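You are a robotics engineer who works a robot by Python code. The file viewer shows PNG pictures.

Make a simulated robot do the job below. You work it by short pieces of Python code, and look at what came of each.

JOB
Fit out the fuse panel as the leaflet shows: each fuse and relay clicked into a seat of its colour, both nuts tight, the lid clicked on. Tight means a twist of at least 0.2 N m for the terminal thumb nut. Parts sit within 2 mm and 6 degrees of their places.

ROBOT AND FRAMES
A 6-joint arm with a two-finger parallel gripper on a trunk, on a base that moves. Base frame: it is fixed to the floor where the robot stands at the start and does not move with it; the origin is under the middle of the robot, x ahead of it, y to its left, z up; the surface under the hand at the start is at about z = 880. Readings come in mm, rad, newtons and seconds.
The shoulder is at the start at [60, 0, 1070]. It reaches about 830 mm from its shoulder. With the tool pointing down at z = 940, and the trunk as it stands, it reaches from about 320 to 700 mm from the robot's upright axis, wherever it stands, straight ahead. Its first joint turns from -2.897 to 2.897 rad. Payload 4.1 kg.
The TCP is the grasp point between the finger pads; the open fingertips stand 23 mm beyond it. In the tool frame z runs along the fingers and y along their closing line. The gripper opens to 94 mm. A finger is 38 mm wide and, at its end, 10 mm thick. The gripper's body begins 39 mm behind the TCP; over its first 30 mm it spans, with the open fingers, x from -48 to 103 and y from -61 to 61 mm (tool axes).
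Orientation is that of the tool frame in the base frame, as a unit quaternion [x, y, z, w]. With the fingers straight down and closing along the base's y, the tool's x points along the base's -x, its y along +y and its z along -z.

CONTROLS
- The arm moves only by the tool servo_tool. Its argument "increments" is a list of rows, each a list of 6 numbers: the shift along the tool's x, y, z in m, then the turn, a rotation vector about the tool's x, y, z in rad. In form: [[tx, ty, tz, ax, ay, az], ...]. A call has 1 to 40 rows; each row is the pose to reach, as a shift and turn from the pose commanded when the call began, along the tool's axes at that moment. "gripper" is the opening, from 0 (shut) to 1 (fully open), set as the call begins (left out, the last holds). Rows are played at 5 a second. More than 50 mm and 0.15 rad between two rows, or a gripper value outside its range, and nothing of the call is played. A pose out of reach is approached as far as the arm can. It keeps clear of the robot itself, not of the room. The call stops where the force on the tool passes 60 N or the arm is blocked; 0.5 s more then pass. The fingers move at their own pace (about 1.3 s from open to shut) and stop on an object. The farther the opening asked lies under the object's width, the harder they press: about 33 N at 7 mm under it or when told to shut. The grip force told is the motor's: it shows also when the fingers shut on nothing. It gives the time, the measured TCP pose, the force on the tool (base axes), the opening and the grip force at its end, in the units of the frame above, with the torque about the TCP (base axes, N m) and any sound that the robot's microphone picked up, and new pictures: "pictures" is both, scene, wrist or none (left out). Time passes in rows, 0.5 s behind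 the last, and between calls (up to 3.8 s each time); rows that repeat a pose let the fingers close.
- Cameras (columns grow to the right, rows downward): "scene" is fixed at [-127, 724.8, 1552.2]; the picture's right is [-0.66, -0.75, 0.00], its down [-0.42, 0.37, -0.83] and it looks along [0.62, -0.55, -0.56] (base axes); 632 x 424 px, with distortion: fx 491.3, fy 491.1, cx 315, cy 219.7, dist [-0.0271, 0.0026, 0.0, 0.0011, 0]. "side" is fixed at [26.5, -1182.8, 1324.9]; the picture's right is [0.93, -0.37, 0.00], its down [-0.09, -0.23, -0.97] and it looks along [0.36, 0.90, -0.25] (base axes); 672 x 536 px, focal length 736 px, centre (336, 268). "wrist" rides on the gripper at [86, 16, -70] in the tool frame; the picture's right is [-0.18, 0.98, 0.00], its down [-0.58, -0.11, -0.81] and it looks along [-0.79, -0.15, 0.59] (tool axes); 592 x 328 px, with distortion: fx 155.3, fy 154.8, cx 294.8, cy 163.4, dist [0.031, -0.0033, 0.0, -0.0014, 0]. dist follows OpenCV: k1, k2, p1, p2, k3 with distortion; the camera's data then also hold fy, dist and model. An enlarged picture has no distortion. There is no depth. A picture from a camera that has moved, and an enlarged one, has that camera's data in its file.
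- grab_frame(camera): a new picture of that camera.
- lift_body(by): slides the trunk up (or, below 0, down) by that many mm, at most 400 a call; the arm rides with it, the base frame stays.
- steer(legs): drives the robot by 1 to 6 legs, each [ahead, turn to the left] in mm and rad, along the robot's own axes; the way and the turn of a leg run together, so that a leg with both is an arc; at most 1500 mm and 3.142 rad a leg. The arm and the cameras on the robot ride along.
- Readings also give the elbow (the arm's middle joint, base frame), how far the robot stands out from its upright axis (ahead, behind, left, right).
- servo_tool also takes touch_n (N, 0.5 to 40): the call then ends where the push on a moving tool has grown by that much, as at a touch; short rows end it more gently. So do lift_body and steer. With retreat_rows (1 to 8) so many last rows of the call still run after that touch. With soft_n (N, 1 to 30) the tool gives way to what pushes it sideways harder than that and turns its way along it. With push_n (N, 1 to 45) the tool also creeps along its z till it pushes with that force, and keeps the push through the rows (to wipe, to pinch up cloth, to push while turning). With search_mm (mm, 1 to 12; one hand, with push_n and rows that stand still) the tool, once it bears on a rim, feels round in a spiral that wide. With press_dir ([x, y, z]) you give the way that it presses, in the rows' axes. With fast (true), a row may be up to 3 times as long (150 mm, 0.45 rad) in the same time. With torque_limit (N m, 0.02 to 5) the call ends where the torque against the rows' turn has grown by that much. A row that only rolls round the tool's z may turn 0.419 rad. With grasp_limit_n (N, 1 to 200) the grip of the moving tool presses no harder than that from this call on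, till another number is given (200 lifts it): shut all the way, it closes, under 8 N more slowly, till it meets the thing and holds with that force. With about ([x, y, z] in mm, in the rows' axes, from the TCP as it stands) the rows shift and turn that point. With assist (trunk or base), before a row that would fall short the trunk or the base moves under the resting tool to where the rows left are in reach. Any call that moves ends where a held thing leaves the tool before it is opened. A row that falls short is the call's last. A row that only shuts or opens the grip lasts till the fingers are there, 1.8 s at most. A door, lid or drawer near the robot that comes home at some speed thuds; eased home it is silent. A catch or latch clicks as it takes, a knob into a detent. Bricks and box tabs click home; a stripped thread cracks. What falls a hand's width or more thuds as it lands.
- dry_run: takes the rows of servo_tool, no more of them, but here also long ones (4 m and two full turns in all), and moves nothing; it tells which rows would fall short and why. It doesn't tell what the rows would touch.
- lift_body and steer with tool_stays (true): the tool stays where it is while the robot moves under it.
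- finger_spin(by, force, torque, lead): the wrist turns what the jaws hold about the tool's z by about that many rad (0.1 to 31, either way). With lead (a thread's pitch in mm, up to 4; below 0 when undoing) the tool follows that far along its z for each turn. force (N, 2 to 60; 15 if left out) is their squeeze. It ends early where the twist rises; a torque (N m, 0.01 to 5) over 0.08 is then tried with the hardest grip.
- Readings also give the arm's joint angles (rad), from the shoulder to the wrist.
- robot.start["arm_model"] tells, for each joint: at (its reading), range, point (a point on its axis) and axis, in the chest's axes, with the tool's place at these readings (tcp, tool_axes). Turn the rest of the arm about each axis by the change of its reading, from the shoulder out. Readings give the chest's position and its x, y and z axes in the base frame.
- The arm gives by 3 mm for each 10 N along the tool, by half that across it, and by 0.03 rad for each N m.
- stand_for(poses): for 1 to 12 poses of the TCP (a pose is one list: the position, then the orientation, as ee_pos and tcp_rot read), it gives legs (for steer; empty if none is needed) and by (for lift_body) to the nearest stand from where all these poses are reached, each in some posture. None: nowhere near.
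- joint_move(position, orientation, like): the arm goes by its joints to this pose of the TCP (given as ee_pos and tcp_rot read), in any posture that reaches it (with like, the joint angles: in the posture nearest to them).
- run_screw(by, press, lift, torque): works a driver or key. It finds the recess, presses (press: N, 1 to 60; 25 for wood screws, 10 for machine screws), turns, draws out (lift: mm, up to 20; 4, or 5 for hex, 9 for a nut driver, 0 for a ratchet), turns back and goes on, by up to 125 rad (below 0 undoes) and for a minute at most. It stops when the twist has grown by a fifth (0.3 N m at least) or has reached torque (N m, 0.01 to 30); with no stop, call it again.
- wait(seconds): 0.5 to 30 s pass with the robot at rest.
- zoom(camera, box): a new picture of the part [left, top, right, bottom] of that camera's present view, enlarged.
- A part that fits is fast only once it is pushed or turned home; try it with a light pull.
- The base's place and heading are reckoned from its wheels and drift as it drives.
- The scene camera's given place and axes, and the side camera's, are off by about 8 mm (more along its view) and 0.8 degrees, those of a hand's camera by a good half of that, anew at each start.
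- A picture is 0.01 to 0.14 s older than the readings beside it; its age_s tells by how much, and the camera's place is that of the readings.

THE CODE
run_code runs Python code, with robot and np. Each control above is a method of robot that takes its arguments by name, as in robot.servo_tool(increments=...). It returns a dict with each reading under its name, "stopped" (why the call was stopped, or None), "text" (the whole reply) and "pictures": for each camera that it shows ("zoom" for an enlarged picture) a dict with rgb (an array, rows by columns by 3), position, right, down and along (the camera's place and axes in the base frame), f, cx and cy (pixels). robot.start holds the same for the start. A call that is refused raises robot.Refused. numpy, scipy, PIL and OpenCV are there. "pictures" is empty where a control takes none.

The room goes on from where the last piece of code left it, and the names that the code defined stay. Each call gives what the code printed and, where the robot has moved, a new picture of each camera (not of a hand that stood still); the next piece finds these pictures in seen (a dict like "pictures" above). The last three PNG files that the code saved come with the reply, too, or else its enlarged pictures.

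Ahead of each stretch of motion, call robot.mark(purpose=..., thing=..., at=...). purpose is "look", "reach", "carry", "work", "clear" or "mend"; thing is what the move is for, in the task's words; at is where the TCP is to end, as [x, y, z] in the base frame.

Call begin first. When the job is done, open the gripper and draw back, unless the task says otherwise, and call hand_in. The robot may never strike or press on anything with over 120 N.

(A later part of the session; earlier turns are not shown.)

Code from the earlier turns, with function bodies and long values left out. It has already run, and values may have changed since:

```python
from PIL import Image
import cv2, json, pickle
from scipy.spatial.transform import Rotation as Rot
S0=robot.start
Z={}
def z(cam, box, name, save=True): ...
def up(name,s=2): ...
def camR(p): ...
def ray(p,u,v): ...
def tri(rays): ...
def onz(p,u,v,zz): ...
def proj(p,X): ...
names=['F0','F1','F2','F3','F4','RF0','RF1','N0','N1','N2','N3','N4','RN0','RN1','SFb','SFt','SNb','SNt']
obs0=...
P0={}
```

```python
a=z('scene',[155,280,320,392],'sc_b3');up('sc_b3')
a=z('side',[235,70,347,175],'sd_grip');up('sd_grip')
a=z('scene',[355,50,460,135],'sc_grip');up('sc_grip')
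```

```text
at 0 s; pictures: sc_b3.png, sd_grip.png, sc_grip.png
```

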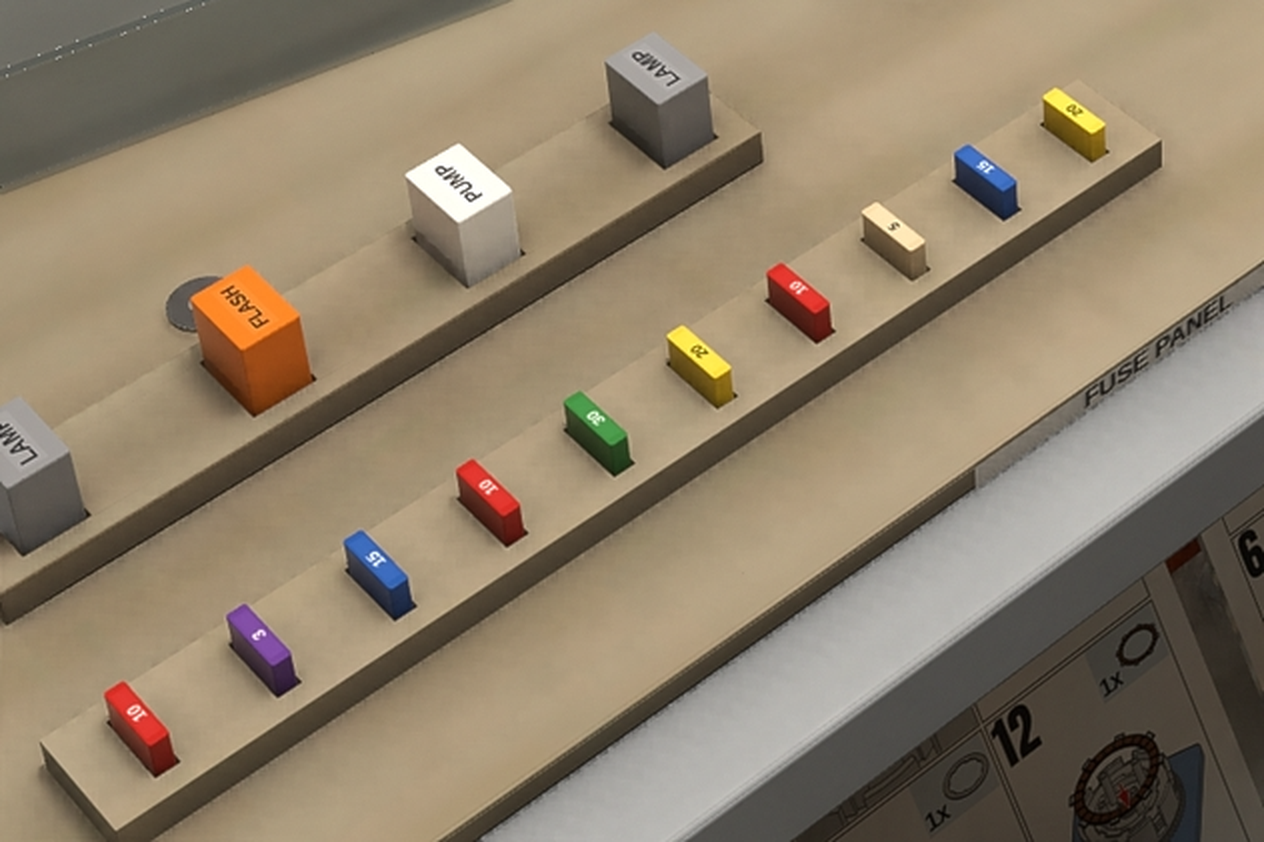

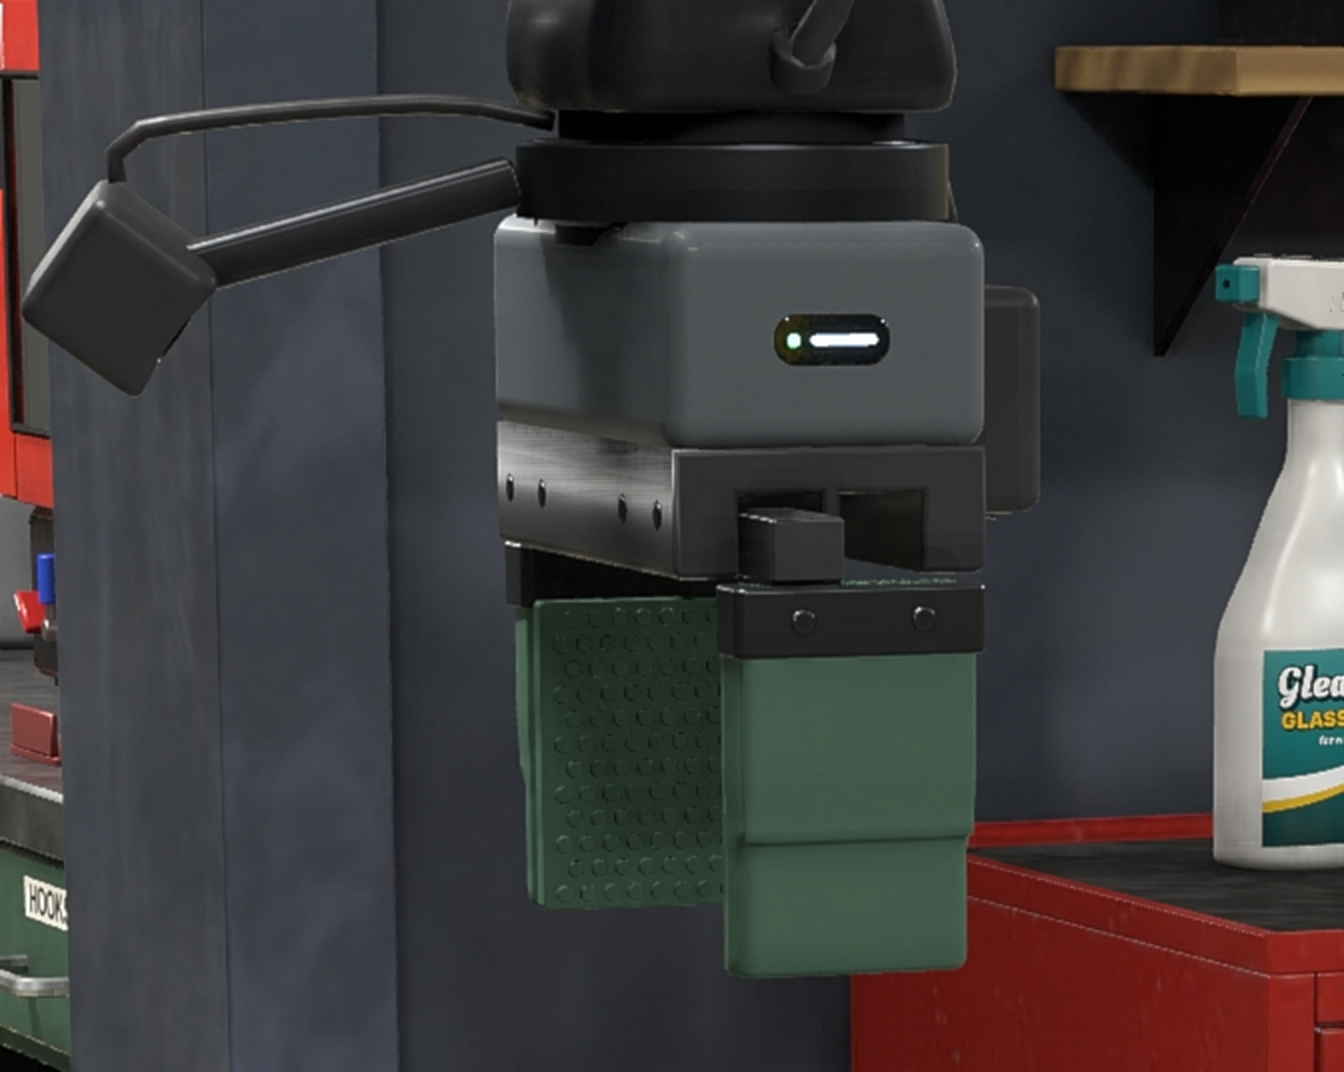

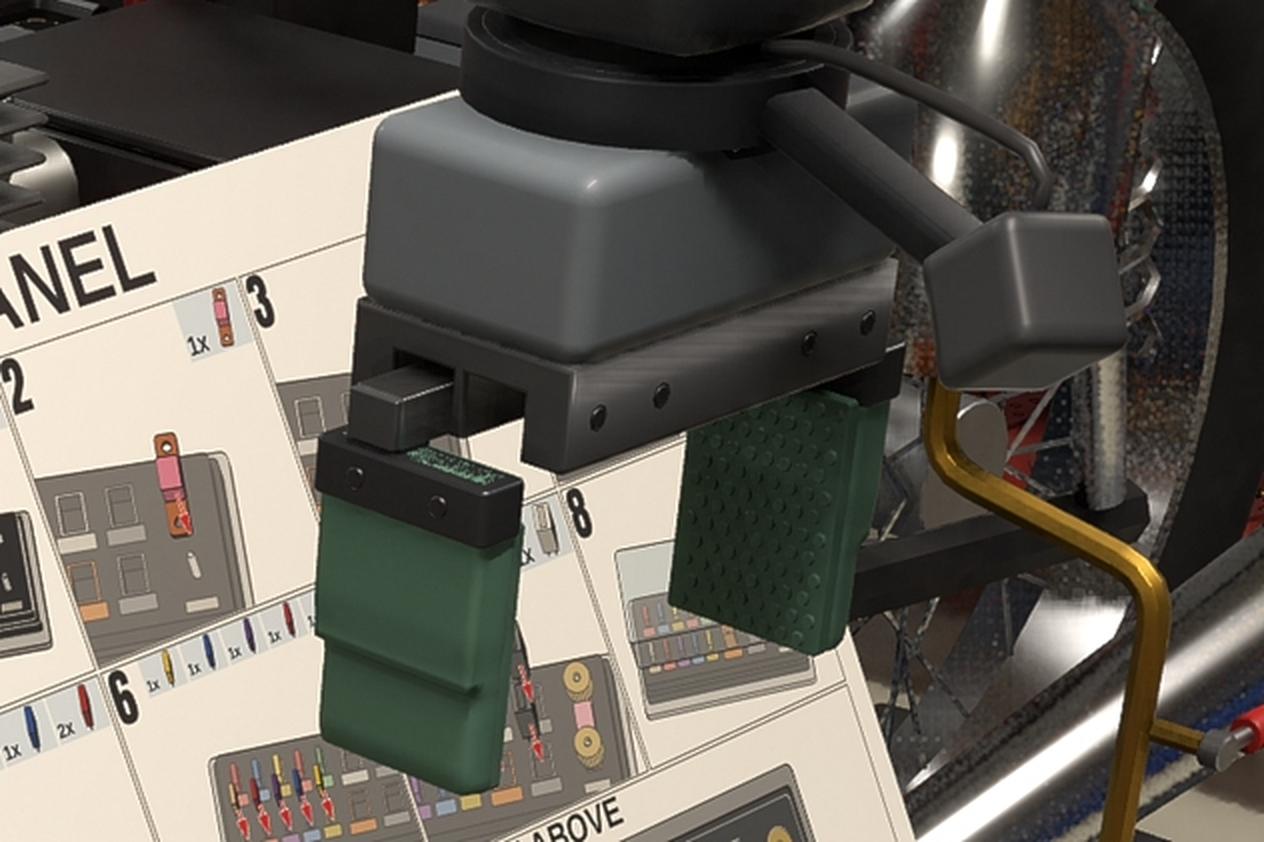

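```python
from scipy.optimize import least_squares
OBS=[]  # (picname, pointname, u, v, sigma_px)
def add(pic,d,s=2,sig=0.7):
    for n,(u,v) in d.items(): OBS.append((pic,n,u/s,v/s,sig))
for k,o in obs0.items(): add(k,{n:o[i] for i,n in enumerate(names) if n[0]!='S'})
for k,o in obs0.items(): add(k,{n:o[i] for i,n in enumerate(names) if n[0]=='S'},sig=1.5)
add('sc_b1',dict(nutA=(339,689),wA=(730,236),h1=(193,289),h2=(251,153),pink=(222,180),bl1=(913,556),bl2=(1145,416)))
add('sd_b1',dict(nutA=(322,446),nutB=(154,117),wA=(971,678),h1=(1043,518),h2=(1268,551),pink=(1155,487),bl1=(347,645),bl2=(474,738),handle=(602,84)))
add('w0_b1',dict(nutA=(896,190),wA=(294,505),bl1=(500,130),bl2=(264,192)))
add('sc_b2',dict(nutB=(118,346),r0=(423,493),r1=(681,342),r2=(920,203),r3=(1141,76),f0=(561,793),f1=(697,706),f2=(828,622),f3=(954,541),f4=(1074,466),f5=(1189,392),wB=(637,338)))
add('sd_b2',dict(nutB=(1142,246),r0=(661,220),r1=(763,289),r2=(871,361),r3=(986,439),f0=(244,308),f1=(288,343),f2=(333,380),f3=(380,418),f4=(429,457),f5=(478,496),f6=(530,538),f7=(583,581),f8=(638,625),f9=(695,671)))
add('w0_b2',dict(r3=(516.6,170.7),wB=(940,197)))
add('sc_b3',dict(f0=(137,712),f1=(259,634),f2=(376,558),f3=(489,486),f4=(596,417),f5=(699,351),f6=(798,287),f7=(893,226),f8=(985,167),f9=(1074,110),r3=(656,68),r2=(458,182),r1=(246,307)))
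add('p3',dict(handle=(302,122)),s=1)
for k in Z: Z[k].setdefault('tcp',np.array(S0['ee_pos'],float)); Z[k].setdefault('quat',np.array(S0['tcp_rot'],float))
for n in ['p3']: pass
print(Z.keys())
p=z('scene',[100,215,280,340],'p3',save=False); p['tcp']=np.array(S0['ee_pos'],float); p['quat']=np.array(S0['tcp_rot'],float)
CAL={'scene':np.zeros(6),'side':np.zeros(6),'wrist':np.zeros(6)}
def corr(p,cal=None):
    c=(cal or CAL)[p['cam']]
    R=camR(p); U,_,Vt=np.linalg.svd(R); R=U@Vt
    pos=np.array(p['position'],float)+R@c[:3]; R2=R@Rot.from_rotvec(c[3:]).as_matrix()
    q=dict(p); q['position']=pos; q['right'],q['down'],q['along']=R2.T; return q
def BA(extra=None,verbose=True):
    pts=sorted({o[1] for o in OBS if len({oo[0] for oo in OBS if oo[1]==o[1]})>1})
    idx={n:i for i,n in enumerate(pts)}
    X0=np.array([tri([ray(corr(Z[o[0]]),o[2],o[3]) for o in OBS if o[1]==n])[0] for n in pts])
    cams=['scene','side','wrist']
    sig={'scene':np.array([5,5,8,.009,.009,.009]),'side':np.array([5,5,8,.009,.009,.009]),'wrist':np.array([2.7,2.7,4,.005,.005,.005])}
    pics=sorted({o[0] for o in OBS})
    G={k:[o for o in OBS if o[0]==k and o[1] in idx] for k in pics}
    def res(x):
        cal={c:x[6*i:6*i+6] for i,c in enumerate(cams)}; X=x[18:].reshape(-1,3)
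        r=[cal[c]/sig[c] for c in cams]
        for k,g in G.items():
            if not g: continue
            q=corr(Z[k],cal); uv=proj(q,X[[idx[o[1]] for o in g]])
            r.append(((uv-np.array([[o[2],o[3]] for o in g]))/np.array([[o[4]] for o in g])).ravel())
        if extra: r.append(extra(cal,{n:X[i] for n,i in idx.items()}))
        return np.concatenate(r)
    x0=np.concatenate([CAL[c] for c in cams]+[X0.ravel()])
    s=least_squares(res,x0,loss='soft_l1',x_scale='jac')
    for i,c in enumerate(cams): CAL[c]=s.x[6*i:6*i+6]
    if verbose: print('rms',np.sqrt(np.mean(s.fun**2)),CAL)
    return {n:s.x[18:].reshape(-1,3)[i] for n,i in idx.items()}
def flat(cal,X):
    zs=np.array([X[n][2] for n in names[:14]]); zf=np.array([X['f%d'%i][2] for i in range(10)])
    return np.concatenate([(zs-zs.mean())/0.1,(zf-zf.mean())/0.15,[(X['nutA'][2]-X['nutB'][2])/0.2,(X['wA'][2]-X['wB'][2])/.2,(X['h1'][2]-X['h2'][2])/.2]])
P=BA(flat)
for n,x in P.items(): print(n,x.round(1))
```

```text
dict_keys(['w0_panel', 'w0_board', 's_board', 'sc_panel', 'w0_panel2', 'sd_panel', 'sc_b1', 'sd_b1', 'w0_b1', 'sc_b2', 'sd_b2', 'w0_b2', 'sc_b3', 'sd_grip', 'sc_grip'])
rms 0.3897796564901757 {'scene': array([ 3.372 , -3.8186, -4.4227, -0.007 ,  0.0009, -0.0011]), 'side': array([-0.2746, -3.6597, -1.6508, -0.004 , -0.0058, -0.0059]), 'wrist': array([ 0.7384, -1.4456,  4.8586,  0.0018, -0.0033,  0.0029])}
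F0 [ 519.3 -163.2  915. ]
F1 [ 524.7 -184.6  915. ]
F2 [ 530.2 -205.6  915. ]
F3 [ 535.8 -227.   915. ]
F4 [ 541.5 -248.2  915. ]
N0 [ 474.4 -174.3  915. ]
N1 [ 480.  -195.6  915. ]
N2 [ 485.7 -217.1  915. ]
N3 [ 491.2 -238.5  915. ]
N4 [ 496.8 -260.   915. ]
RF0 [ 549.  -279.7  915. ]
RF1 [ 557.9 -314.7  915. ]
RN0 [ 504.5 -291.2  915. ]
RN1 [ 513.6 -326.2  915. ]
SFb [ 567.1 -358.7  915. ]
SFt [ 566.8 -359.   932.1]
SNb [ 517.7 -371.3  914.9]
SNt [ 517.5 -371.8  932.1]
bl1 [485.5 155.6 898.1]
bl2 [488.2  90.5 898.3]
f0 [403.3 558.2 911.4]
f1 [404.5 528.3 911.4]
f2 [405.8 498.1 911.4]
f3 [407.  467.9 911.4]
f4 [408.3 438.  911.4]
f5 [409.5 408.1 911.4]
f6 [410.9 378.  911.4]
f7 [412.1 348.1 911.4]
f8 [413.4 318.  911.4]
f9 [414.7 287.8 911.4]
h1 [655.  203.7 893.7]
h2 [687.9 164.5 893.7]
handle [631.7 399.3 946.6]
nutA [519.1 268.3 905.8]
nutB [579.3 572.3 905.8]
pink [671.1 183.8 904. ]
r0 [478.9 546.9 924.2]
r1 [481.5 486.7 924.2]
r2 [484.  426.6 924.4]
r3 [486.6 366.5 924.3]
wA [596.5 107.1 893.2]
wB [519.3 481.9 893.3]
at 0 s; pictures: 029_zoom.png
```

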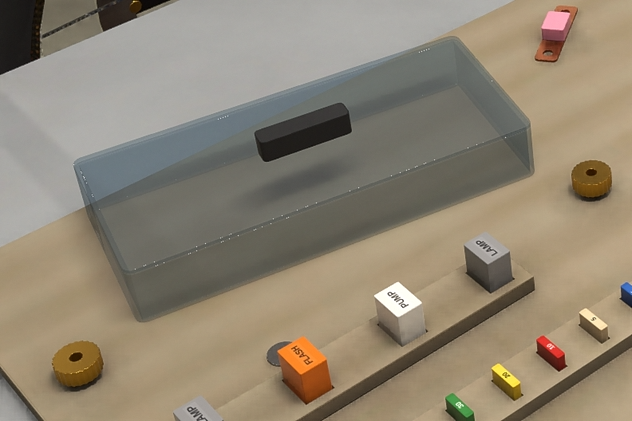

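```python
sd=dict(S0['pictures']['side']); sd['cam']='side'; sd=corr(sd)
for uv in [(403,492),(172,253),(672,447)]: print('table',onz(sd,*uv,884).round(0))
for uv in [(424,329),(587,427)]: print('leaflet foot',onz(sd,*uv,885).round(0))
def undist(p,u,v):
    K=np.array([[p['f'],0,p['cx']],[0,p.get('fy',p['f']),p['cy']],[0,0,1]])
    x=cv2.undistortPoints(np.array([[[u,v]]],float),K,np.array(p.get('dist',np.zeros(5)),float))[0,0]
    return p['cx']+p['f']*x[0],p['cy']+p['f']*x[1]
sc=dict(S0['pictures']['scene']); sc['cam']='scene'; sc=corr(sc)
print('leaf top L',tri([ray(sd,502,178),ray(sc,*undist(sc,307,85))]))
print('trunk corner',tri([ray(sd,141,304),ray(sc,*undist(sc,428,345))]))
print('trunk corner',tri([ray(sd,166,364),ray(sc,*undist(sc,520,272))]))
def Q(yaw):  # tool down, yaw about base z (0: closing along y, camera toward robot)
    return (Rot.from_euler('z',yaw,degrees=True)*Rot.from_quat([0,1,0,0])).as_quat()
poses=[[579,572,925,*Q(30)],[579,572,985,*Q(30)],[567,-359,945,*Q(14)],[567,-359,1000,*Q(14)],[671,184,920,*Q(-50)],[415,288,925,*Q(2)],[632,399,1000,*Q(80)]]
r=robot.stand_for(poses=[[float(a) for a in p] for p in poses]); print(r['text'])
a=z('side',[0,260,330,536],'sd_low')
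a=z('scene',[300,230,632,424],'sc_low')
```

```text
table [ 360. -541.  884.]
table [308. 670. 884.]
table [ 717. -570.  884.]
leaflet foot [635. -76. 885.]
leaflet foot [ 653. -490.  885.]
leaf top L (array([ 788.8604,  -62.907 , 1147.5179]), [np.float64(1.04744622869883), np.float64(1.0474462286989046)])
trunk corner (array([172.7376, 193.6485, 904.317 ]), [np.float64(0.43407507082883867), np.float64(0.4340750708288238)])
trunk corner (array([ 171.0613, -111.737 ,  898.8162]), [np.float64(0.06052204183061302), np.float64(0.06052204183066182)])
legs: None
by: None
at 0 s; pictures: scene, wrist, side, sd_low.png, sc_low.png
```

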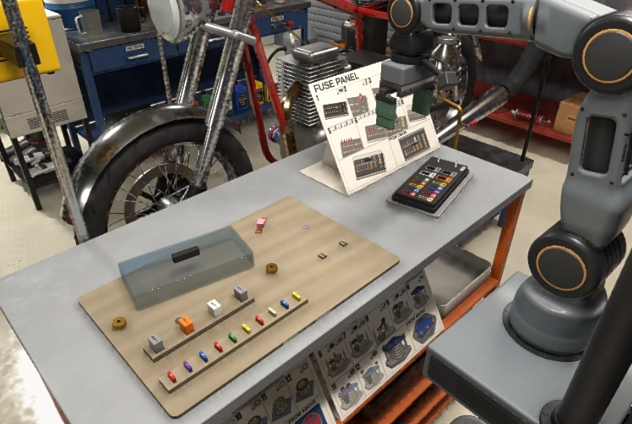

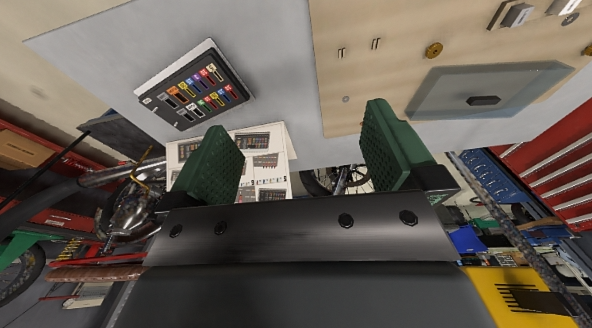

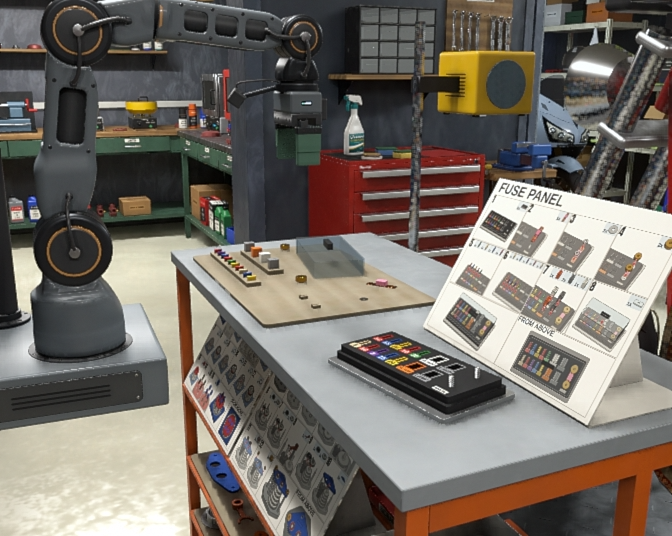

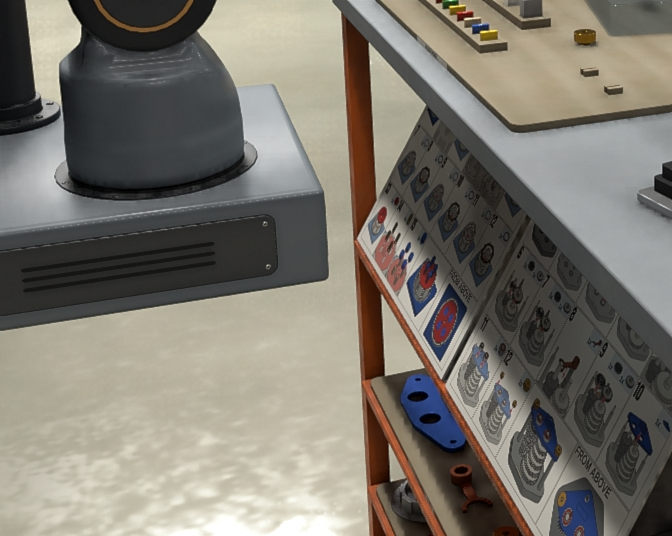

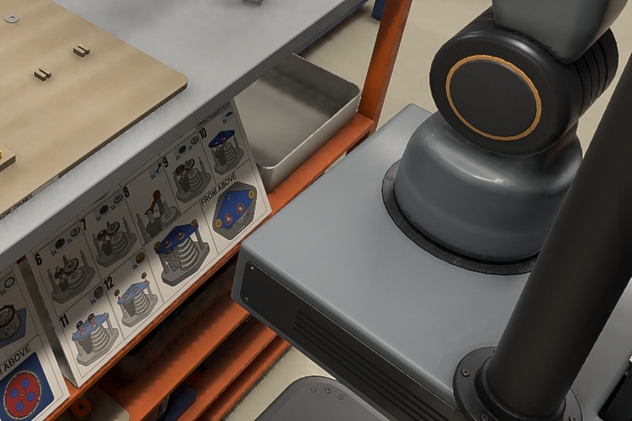

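```python
def sf(poses):
    r=robot.stand_for(poses=[[float(a) for a in p] for p in poses]); print(r['text'].replace('\n',' | '))
sf([[579,572,925,*Q(30)],[567,-359,945,*Q(14)]])
sf([[579,572,925,*Q(30)]])
sf([[567,-359,945,*Q(14)],[567,-359,1000,*Q(14)],[671,184,920,*Q(-50)],[415,288,925,*Q(2)],[632,399,1000,*Q(80)],[479,547,960,*Q(2)]])
sf([[740,0,945,*Q(0)]])
sf([[760,0,945,*Q(0)]])
sf([[780,0,945,*Q(0)]])
sf([[800,0,945,*Q(0)]])
sf([[850,0,945,*Q(0)]])
a=z('scene',[400,330,560,424],'sc_base'); up('sc_base')
```

```text
legs: None | by: None
legs: [[0.0, -1.571], [-525.0, 0.0], [0.0, 1.571]] | by: 0.0
legs: None | by: None
legs: None | by: None
legs: None | by: None
legs: None | by: None
legs: None | by: None
legs: None | by: None
at 0 s; pictures: scene, wrist, side, sc_base.png
```

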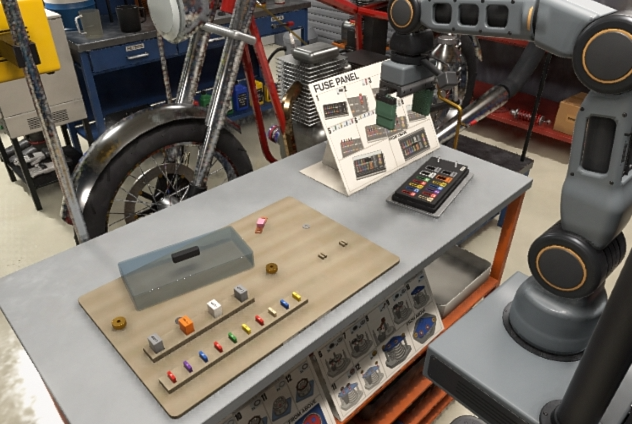

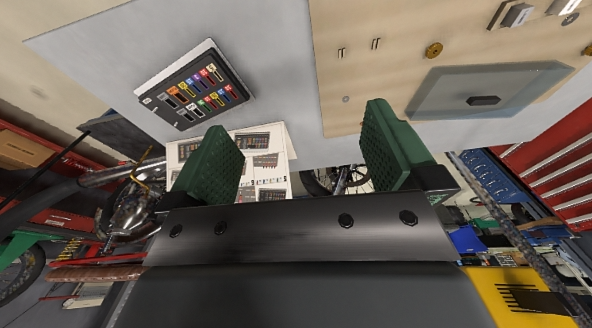

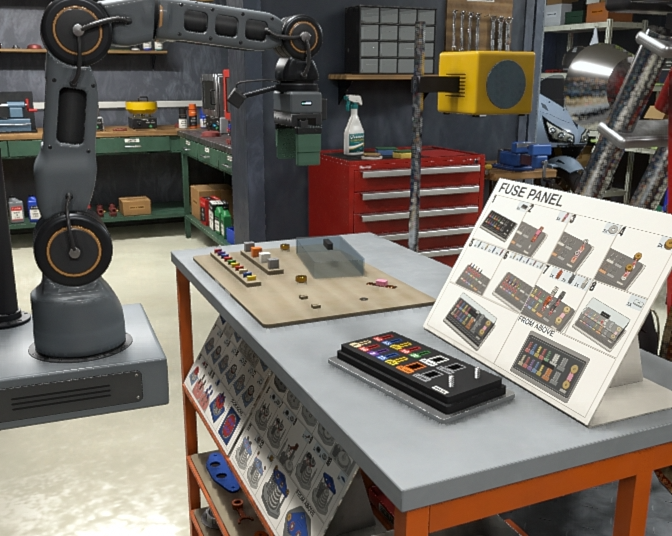

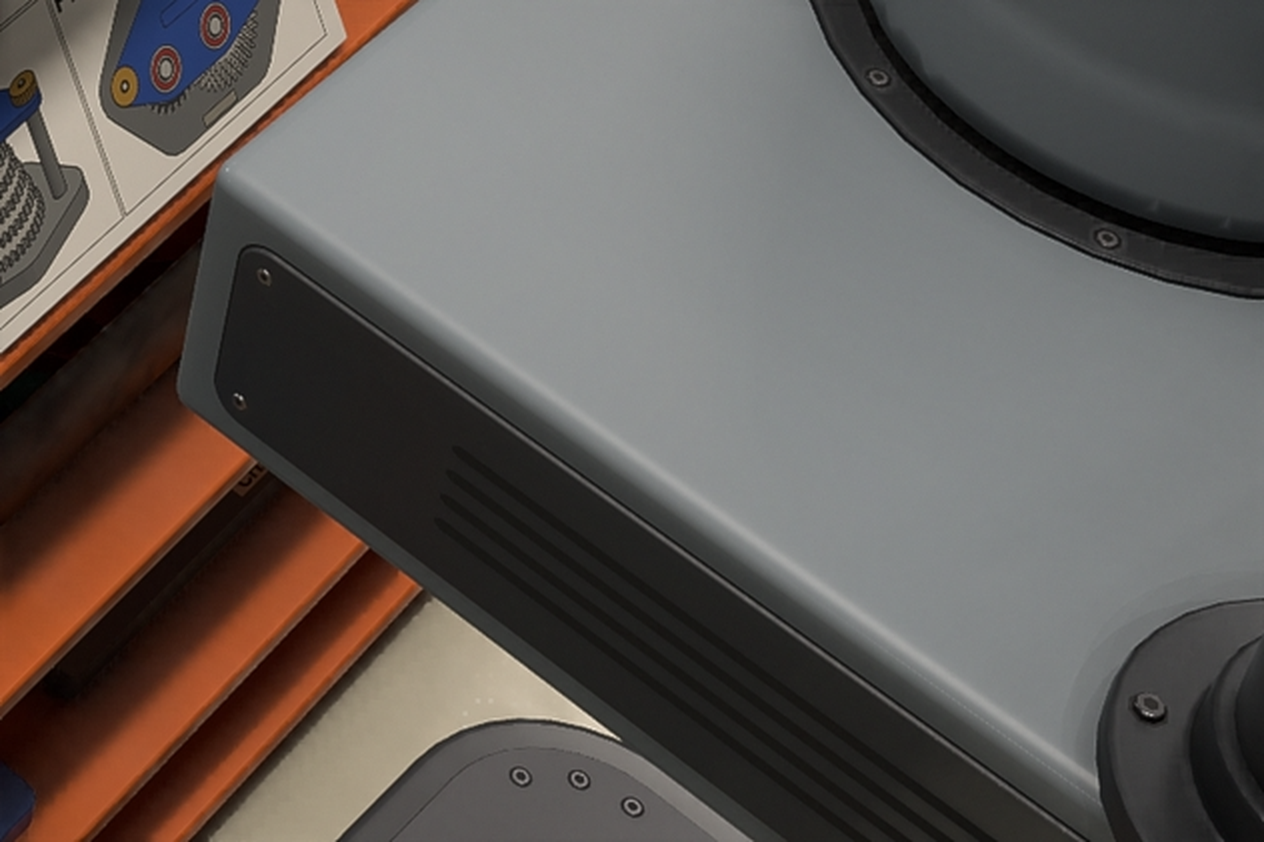

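```python
p=corr(Z['sc_base'])
for zz in [150,200,250,300,350,400]:
    print(zz,[onz(p,u/2,v/2,zz)[:2].round(0) for u,v in [(340,840),(420,755),(500,720),(560,724),(622,742)]])
print('trunk',[onz(p,u/2,v/2,900)[:2].round(0) for u,v in [(225,165),(410,5),(1100,780)]])
p=corr(Z['sc_low']); print([onz(p,u,v,900)[:2].round(0) for u,v in [(243,248),(411,104)]])
# table leg / shelves
p=corr(Z['sd_low'])
for uv in [(358,240),(366,380),(372,486),(340,0)]:
    o,d=ray(p,*uv); print(uv,[(o+d*(yy-o[1])/d[1]).round(0) for yy in (640,670)])
r=robot.dry_run(increments=[[-(0.705-0.429),0,0.28,0,0,0]]); print(r['text'])
r=robot.dry_run(increments=[[-(0.712-0.429),0,0.28,0,0,0]]); print(r['text'])
r=robot.dry_run(increments=[[-(0.700-0.429),0,0.28,0,0,0]]); print(r['text'])
r=robot.dry_run(increments=[[-(0.725-0.429),0,0.28,0,0,0]]); print(r['text'])
```

```text
150 [array([ 274., -173.]), array([ 275., -229.]), array([ 263., -267.]), array([ 246., -284.]), array([ 224., -296.])]
200 [array([ 260., -141.]), array([ 261., -195.]), array([ 249., -232.]), array([ 232., -248.]), array([ 212., -259.])]
250 [array([ 245., -109.]), array([ 247., -161.]), array([ 235., -196.]), array([ 219., -212.]), array([ 199., -223.])]
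300 [array([231., -77.]), array([ 232., -127.]), array([ 221., -161.]), array([ 206., -176.]), array([ 186., -187.])]
350 [array([217., -46.]), array([218., -93.]), array([ 207., -126.]), array([ 192., -141.]), array([ 174., -151.])]
400 [array([202., -14.]), array([203., -60.]), array([193., -91.]), array([ 179., -105.]), array([ 161., -115.])]
trunk [array([174., 189.]), array([176., 118.]), array([-29., 186.])]
[array([170., 194.]), array([ 174., -108.])]
(358, 240) [array([317., 640., 535.]), array([322., 670., 522.])]
(366, 380) [array([318., 640., 324.]), array([323., 670., 307.])]
(372, 486) [array([319., 640., 156.]), array([324., 670., 136.])]
(340, 0) [array([310., 640., 873.]), array([315., 670., 865.])]
every row is in reach
every row is in reach
every row is in reach
would fall short: row 1 (row 1: the arm is stretched; short by 21.0 mm and 0.0 rad; no clear posture reaches the last pose from here; it does with the base 100.0 mm ahead and 0.0 to the left; it does with the tool turned by [0.367, -0.367, 0.0] rad about the base axes; with assist the robot looks for a place from which the rows are in reach)
at 0 s; pictures: scene, wrist, side
```

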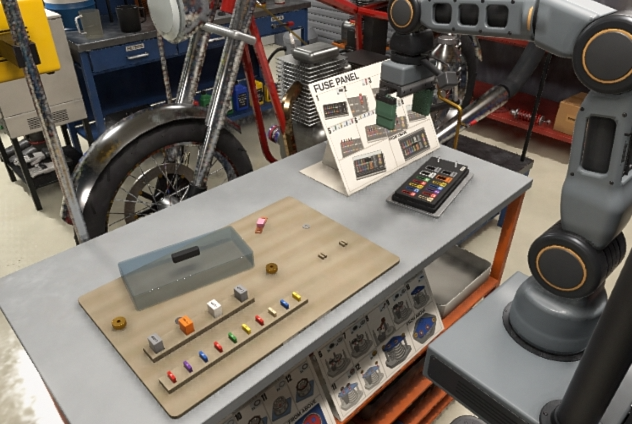

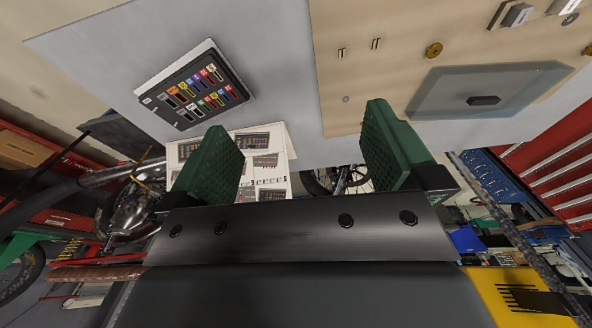

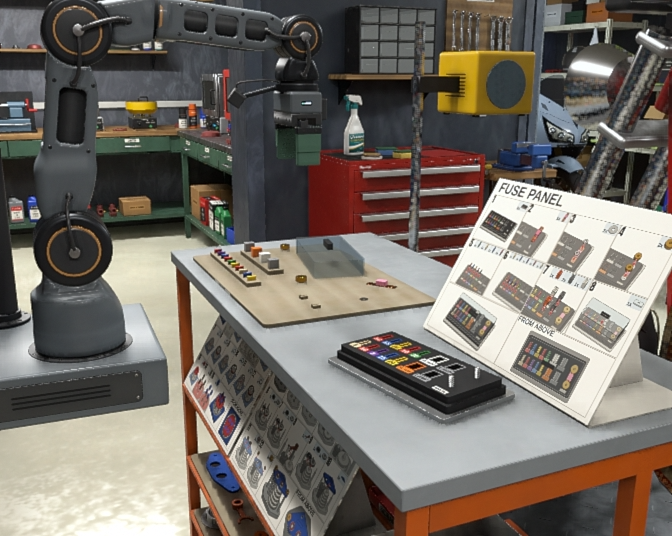

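```python
import time
from scipy.spatial.transform import Slerp
class St: pass
st=St(); LOG=[]
def upd(r):
    st.r=r; st.p=np.array(r['ee_pos'],float); st.R=Rot.from_quat(r['tcp_rot']); st.w=r['grip_width']; st.F=np.array(r['wrist_force'],float); LOG.append({k:v for k,v in r.items() if k!='pictures'}); return r
upd(S0); st.epoch=0
for k in Z: Z[k]['epoch']=0
def RQ(yaw): return Rot.from_quat(Q(yaw))
def yawof(R=None):
    m=(R if R is not None else st.R).as_matrix(); return np.degrees(np.arctan2(-m[1,0],-m[0,0]))
def tilt(R=None):
    m=(R if R is not None else st.R).as_matrix(); return np.degrees(m[:2,2])
def show(r=None,full=False):
    r=r or st.r
    if full: print(r['text']); return
    ex={k:v for k,v in r.items() if k not in ('text','pictures','time_s','ee_pos','tcp_rot','wrist_force','torque','grip_width','gripper_force','joint angles','elbow','trunk travel left (down, up)','robot x, y, heading','stands out','chest position','chest axes','stopped')}
    print('t',r['time_s'],'p',r['ee_pos'],'yaw %.2f'%yawof(Rot.from_quat(r['tcp_rot'])),'tilt',tilt(Rot.from_quat(r['tcp_rot'])).round(2),'F',r['wrist_force'],'T',r['torque'],'w',r['grip_width'],'gf',r['gripper_force'],'stop',r['stopped'],ex if ex else '')
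def z(cam, box, name, save=True, s=2):
    r = robot.zoom(camera=cam, box=[float(b) for b in box])
    p = r['pictures']['zoom']; p['cam']=cam; p['tcp']=st.p.copy(); p['quat']=st.R.as_quat(); p['epoch']=st.epoch; p['w']=st.w; p['pose']=len(LOG)
    Z[name]=p
    if save: up(name,s)
    return p
robot.mark(purpose='reach',thing='main strip fuse',at=[477,24,1205])
r=upd(robot.steer(legs=[[48,0.043]])); st.epoch=1; show(full=True)
```

```text
time_s: 1.3
ee_pos: [476.8, 21.7, 1205.4]
tcp_rot: [-0.022, 1.0, 0.0, 0.0]
wrist_force: [0.0, 0.5, 0.7]
torque: [-0.02, 0.0, 0.04]
grip_width: 94.3
gripper_force: 0.1
joint angles: [-0.007, -0.017, 0.0, 1.698, 0.0, 1.459, 0.007]
elbow: [139.2, 7.0, 1384.6]
trunk travel left (down, up): [-500.0, 90.0]
robot x, y, heading: [50.0, 5.0, 0.044]
stands out: [478.0, 255.0, 276.0, 268.0]
chest position: [48.4, 1.0, 1069.7]
chest axes: [[0.999, 0.0436, 0.0002], [-0.0436, 0.999, 0.0], [-0.0002, 0.0, 1.0]]
at 1 s; pictures: scene, wrist, side
```

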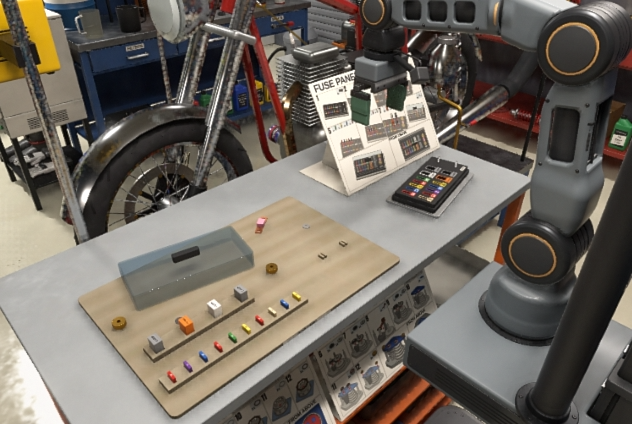

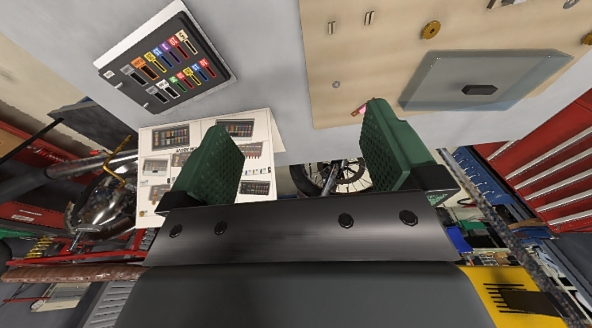

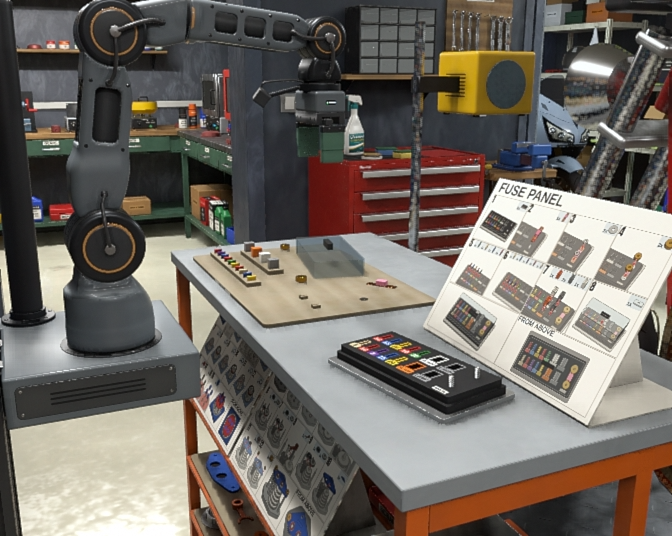

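```python
a=z('wrist',[85,0,245,125],'w1_panel',save=False)
a=z('wrist',[315,0,455,125],'w1_b1',save=False)
print('cam off',st.R.inv().apply(a['position']-st.p))
st.cp=st.p.copy(); st.cR=st.R    # my estimate of the commanded pose
def plan(p0,R0,wps,vmax=46.,acc=16.,rad=25.,wmax=0.14,vend=None):
    # wps: list of (pos,Rot); returns list of (pos,Rot) rows on a blended path
    Ps=[np.array(p0,float)]+[np.array(w[0],float) for w in wps]; Rs=[R0]+[w[1] for w in wps]
    k=46./wmax
    V=[np.concatenate([p,k*(R*R0.inv()).as_rotvec()]) for p,R in zip(Ps,Rs)]
    nrm=lambda d: max(np.linalg.norm(d[:3]),np.linalg.norm(d[3:]))
    pts=[V[0]]
    for i in range(1,len(V)-1):
        a_,b_=V[i-1]-V[i],V[i+1]-V[i]; la,lb=nrm(a_),nrm(b_)
        ra=min(rad,la*0.5); rb=min(rad*1.6,lb*0.5)
        if lb<la: ra=min(rad*1.6,la*0.5); rb=min(rad,lb*0.5)
        A=V[i]+a_*ra/max(la,1e-9); B=V[i]+b_*rb/max(lb,1e-9)
        for t in np.linspace(0,1,12): pts.append((1-t)**2*A+2*t*(1-t)*V[i]+t*t*B)
    pts.append(V[-1]); pts=np.array(pts)
    s=np.concatenate([[0],np.cumsum([nrm(d) for d in np.diff(pts,axis=0)])]); L=s[-1]
    if L<1e-6: return [(Ps[-1],Rs[-1])]
    for n in range(1,200):
        i=np.arange(n)+0.5; v=np.minimum(vmax,np.minimum(acc*i,(vend or acc)*(n-i)))
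        if v.sum()>=L: break
    ss=np.cumsum(v)*L/v.sum()
    out=[]
    for x in ss:
        q=np.array([np.interp(x,s,pts[:,j]) for j in range(6)]); out.append((q[:3],Rot.from_rotvec(q[3:]/k)*R0))
    return out
def rows_of(path,p0,R0):
    return [[*map(float,R0.inv().apply(p-p0)/1000),*map(float,(R0.inv()*R).as_rotvec())] for p,R in path]
def go(wps,grip=None,hold=0,dry=False,vmax=46.,acc=16.,rad=25.,vend=None,quiet=False,pre=0,**kw):
    path=plan(st.cp,st.cR,wps,vmax,acc,rad,vend=vend); path=[(st.cp,st.cR)]*pre+path+[path[-1]]*hold
    rows=rows_of(path,st.cp,st.cR)
    if dry: print(len(rows),robot.dry_run(increments=rows)['text']); return
    if grip is not None: kw['gripper']=float(np.clip(grip/94.3,0,1))
    r=upd(robot.servo_tool(increments=rows,**kw))
    if r['stopped'] or any(k in kw for k in ('push_n','soft_n')): st.cp=st.p.copy(); st.cR=st.R
    else: st.cp,st.cR=path[-1]
    if not quiet: show(); print('   meas-cmd',(st.p-st.cp).round(2),np.degrees((st.R*st.cR.inv()).as_rotvec()).round(2))
    return r
st.cR=RQ(np.degrees(0.0436)); st.cp=np.array([477.3,21.7,1205.0])
wps=[([671.4,184,1010],RQ(-50)),([671.4,184,950],RQ(-50))]
go(wps,dry=True)
robot.mark(purpose='reach',thing='main strip fuse',at=[671,184,919])
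r=go(wps,grip=32,rad=40)
```

```text
cam off [ 87.1477  16.7488 -69.    ]
12 every row is in reach
t 4.0 p [671.0, 185.5, 949.7] yaw -49.90 tilt [-0.3  -0.11] F [0.3, 0.9, 0.0] T [-0.02, 0.04, 0.0] w 32.1 gf 0.0 stop None {"joints allow a turn about the tool's z of": [1.745, -4.189]}
   meas-cmd [-0.4  1.5 -0.3] [-0.11  0.3   0.1 ]
at 4 s; pictures: scene, wrist, side, 051_zoom.png, 052_zoom.png
```

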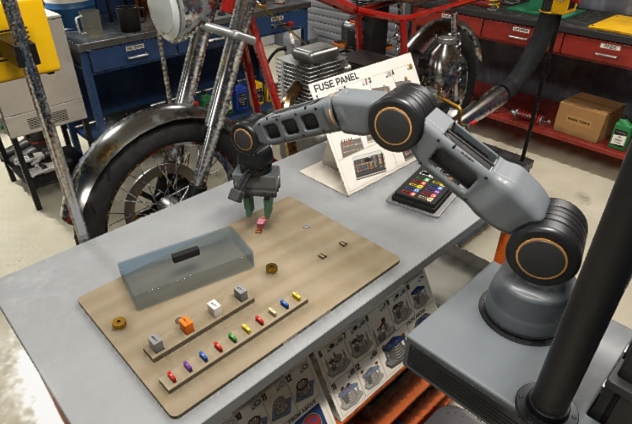

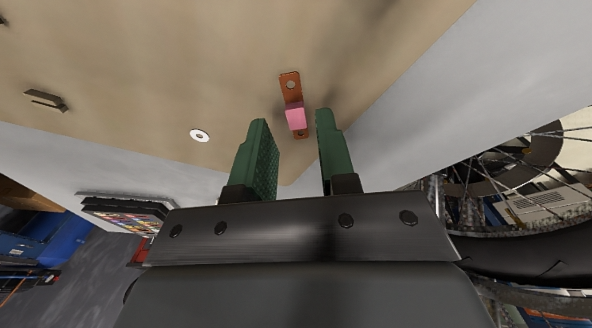

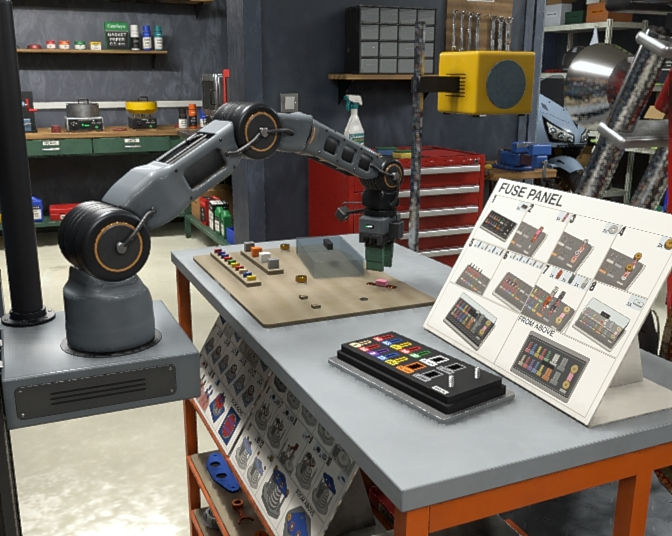

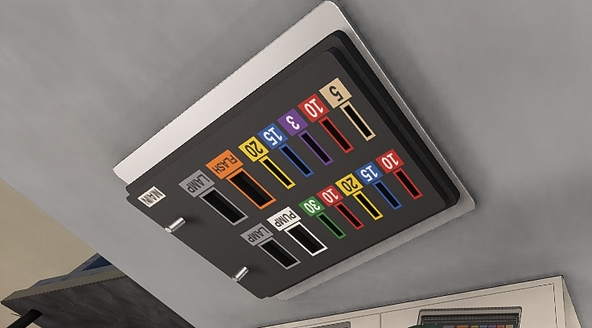

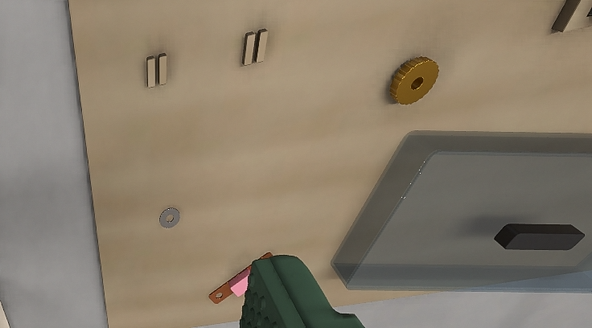

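```python
a=z('wrist',[215,62,375,150],'w2_strip')
print(a['position'],'cam off',st.R.inv().apply(a['position']-st.p), (st.R.inv().as_matrix()@camR(a)).T)
print((Rot.from_quat(Z['w1_b1']['quat']).inv().as_matrix()@camR(Z['w1_b1'])).T, Z['w1_b1']['position'])
a=z('side',[325,215,437,304],'sd2')
a=z('scene',[205,170,310,240],'sc2')
show(full=True)
```

```text
[ 626.8  262.8 1020.3] cam off [ 87.7361  15.6029 -70.5139] [[-0.1848  0.9828 -0.0009]
 [-0.5821 -0.1102 -0.8057]
 [-0.7918 -0.1483  0.5924]]
[[-0.1846  0.9828  0.0013]
 [-0.5808 -0.108  -0.8068]
 [-0.7928 -0.1497  0.5908]] [ 389.    34.6 1274.4]
time_s: 4.0
ee_pos: [671.0, 185.5, 949.7]
tcp_rot: [0.422, 0.907, -0.002, -0.002]
wrist_force: [0.3, 0.9, 0.0]
torque: [-0.02, 0.04, 0.0]
grip_width: 32.1
gripper_force: 0.0
joint angles: [-0.271, 0.923, 0.0, 1.063, 0.0, 1.161, 1.183]
elbow: [363.7, 86.3, 1230.6]
joints allow a turn about the tool's z of: [1.745, -4.189]
trunk travel left (down, up): [-500.0, 90.0]
robot x, y, heading: [49.9, 5.0, 0.044]
stands out: [686.0, 255.0, 276.0, 268.0]
chest position: [48.5, 1.1, 1069.7]
chest axes: [[0.9991, 0.0434, -0.0001], [-0.0434, 0.9991, -0.0001], [0.0001, 0.0001, 1.0]]
at 4 s; pictures: w2_strip.png, sd2.png, sc2.png
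```

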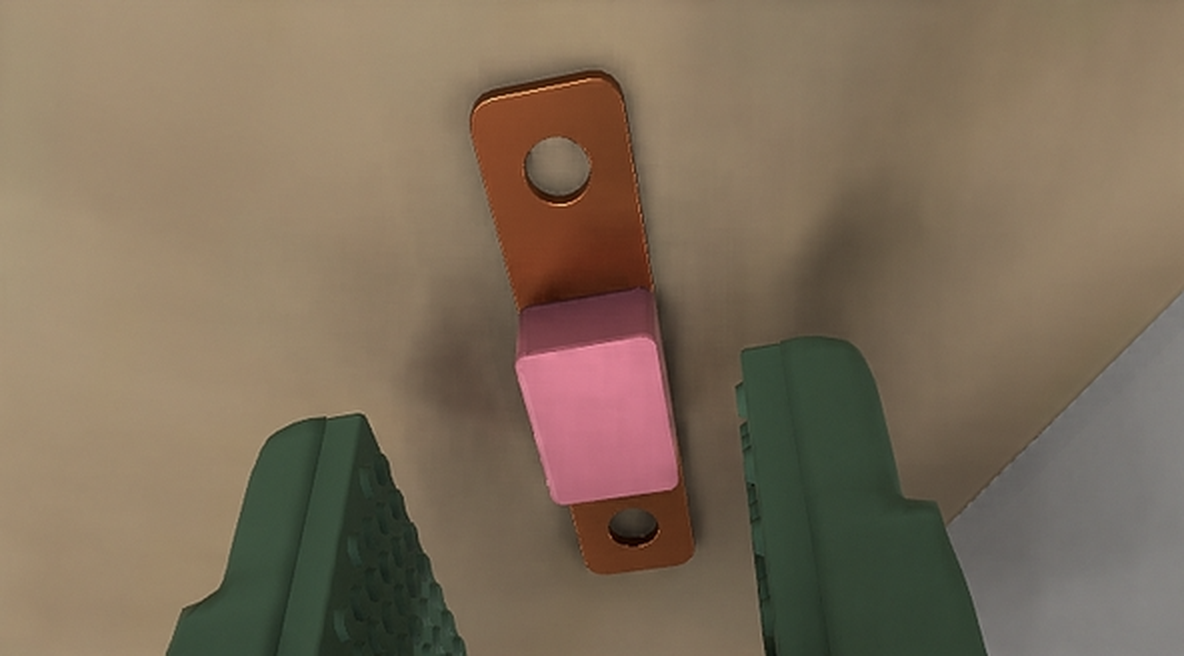

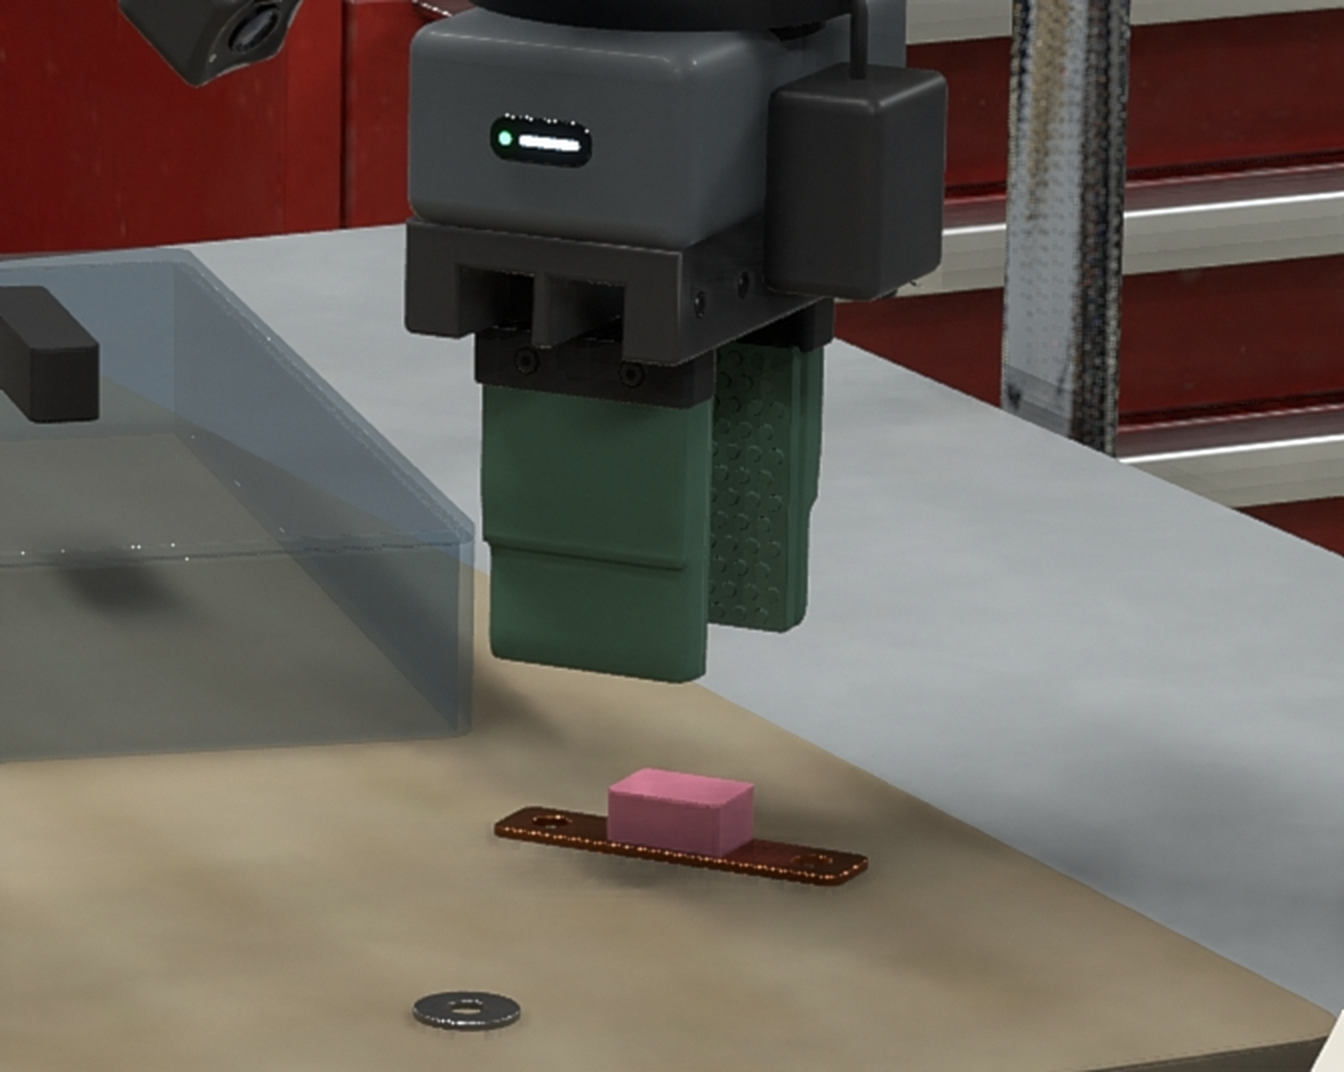

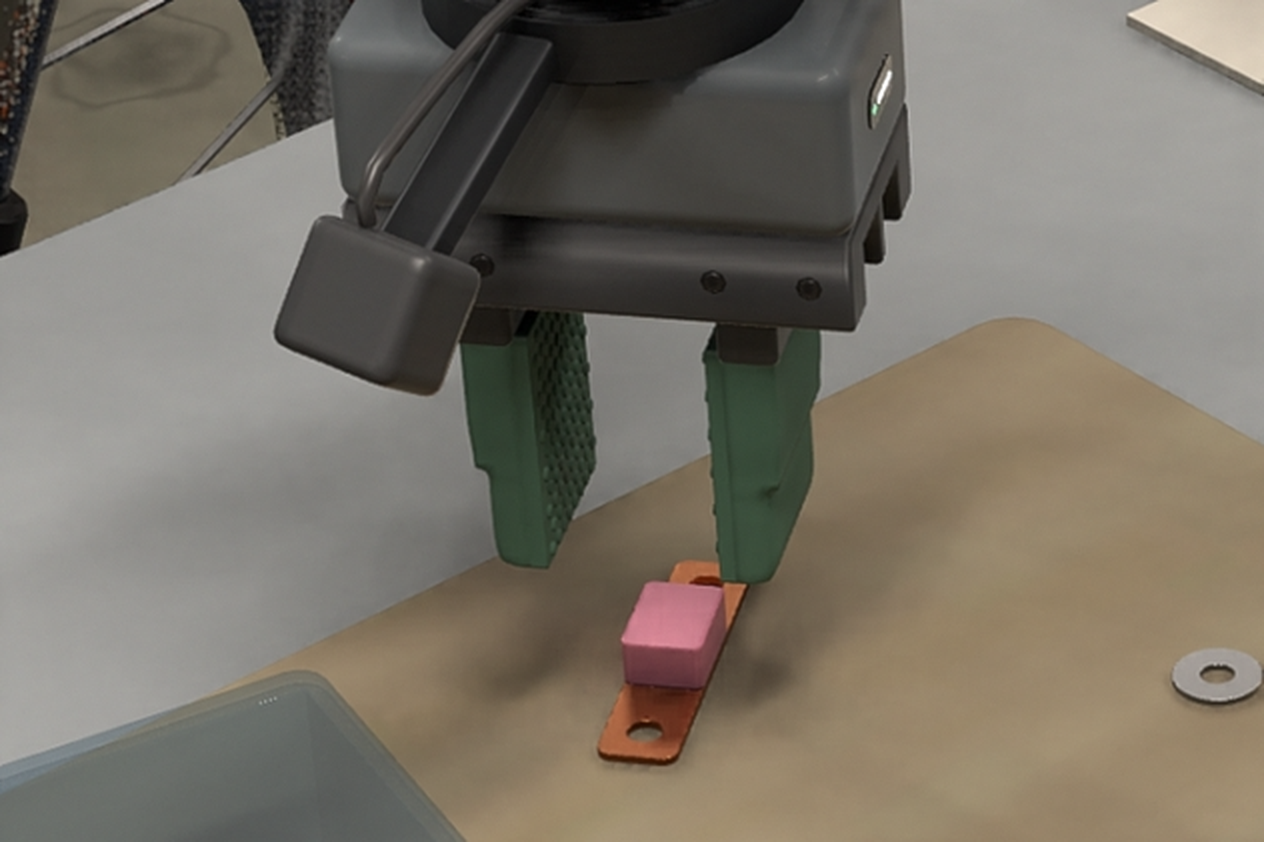

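```python
a=z('wrist',[160,160,430,290],'w2_scr')
up('w1_b1'); 
a=z('wrist',[15,70,225,185],'w2_b')
```

```text
at 4 s; pictures: w2_scr.png, w1_b1.png, w2_b.png
```

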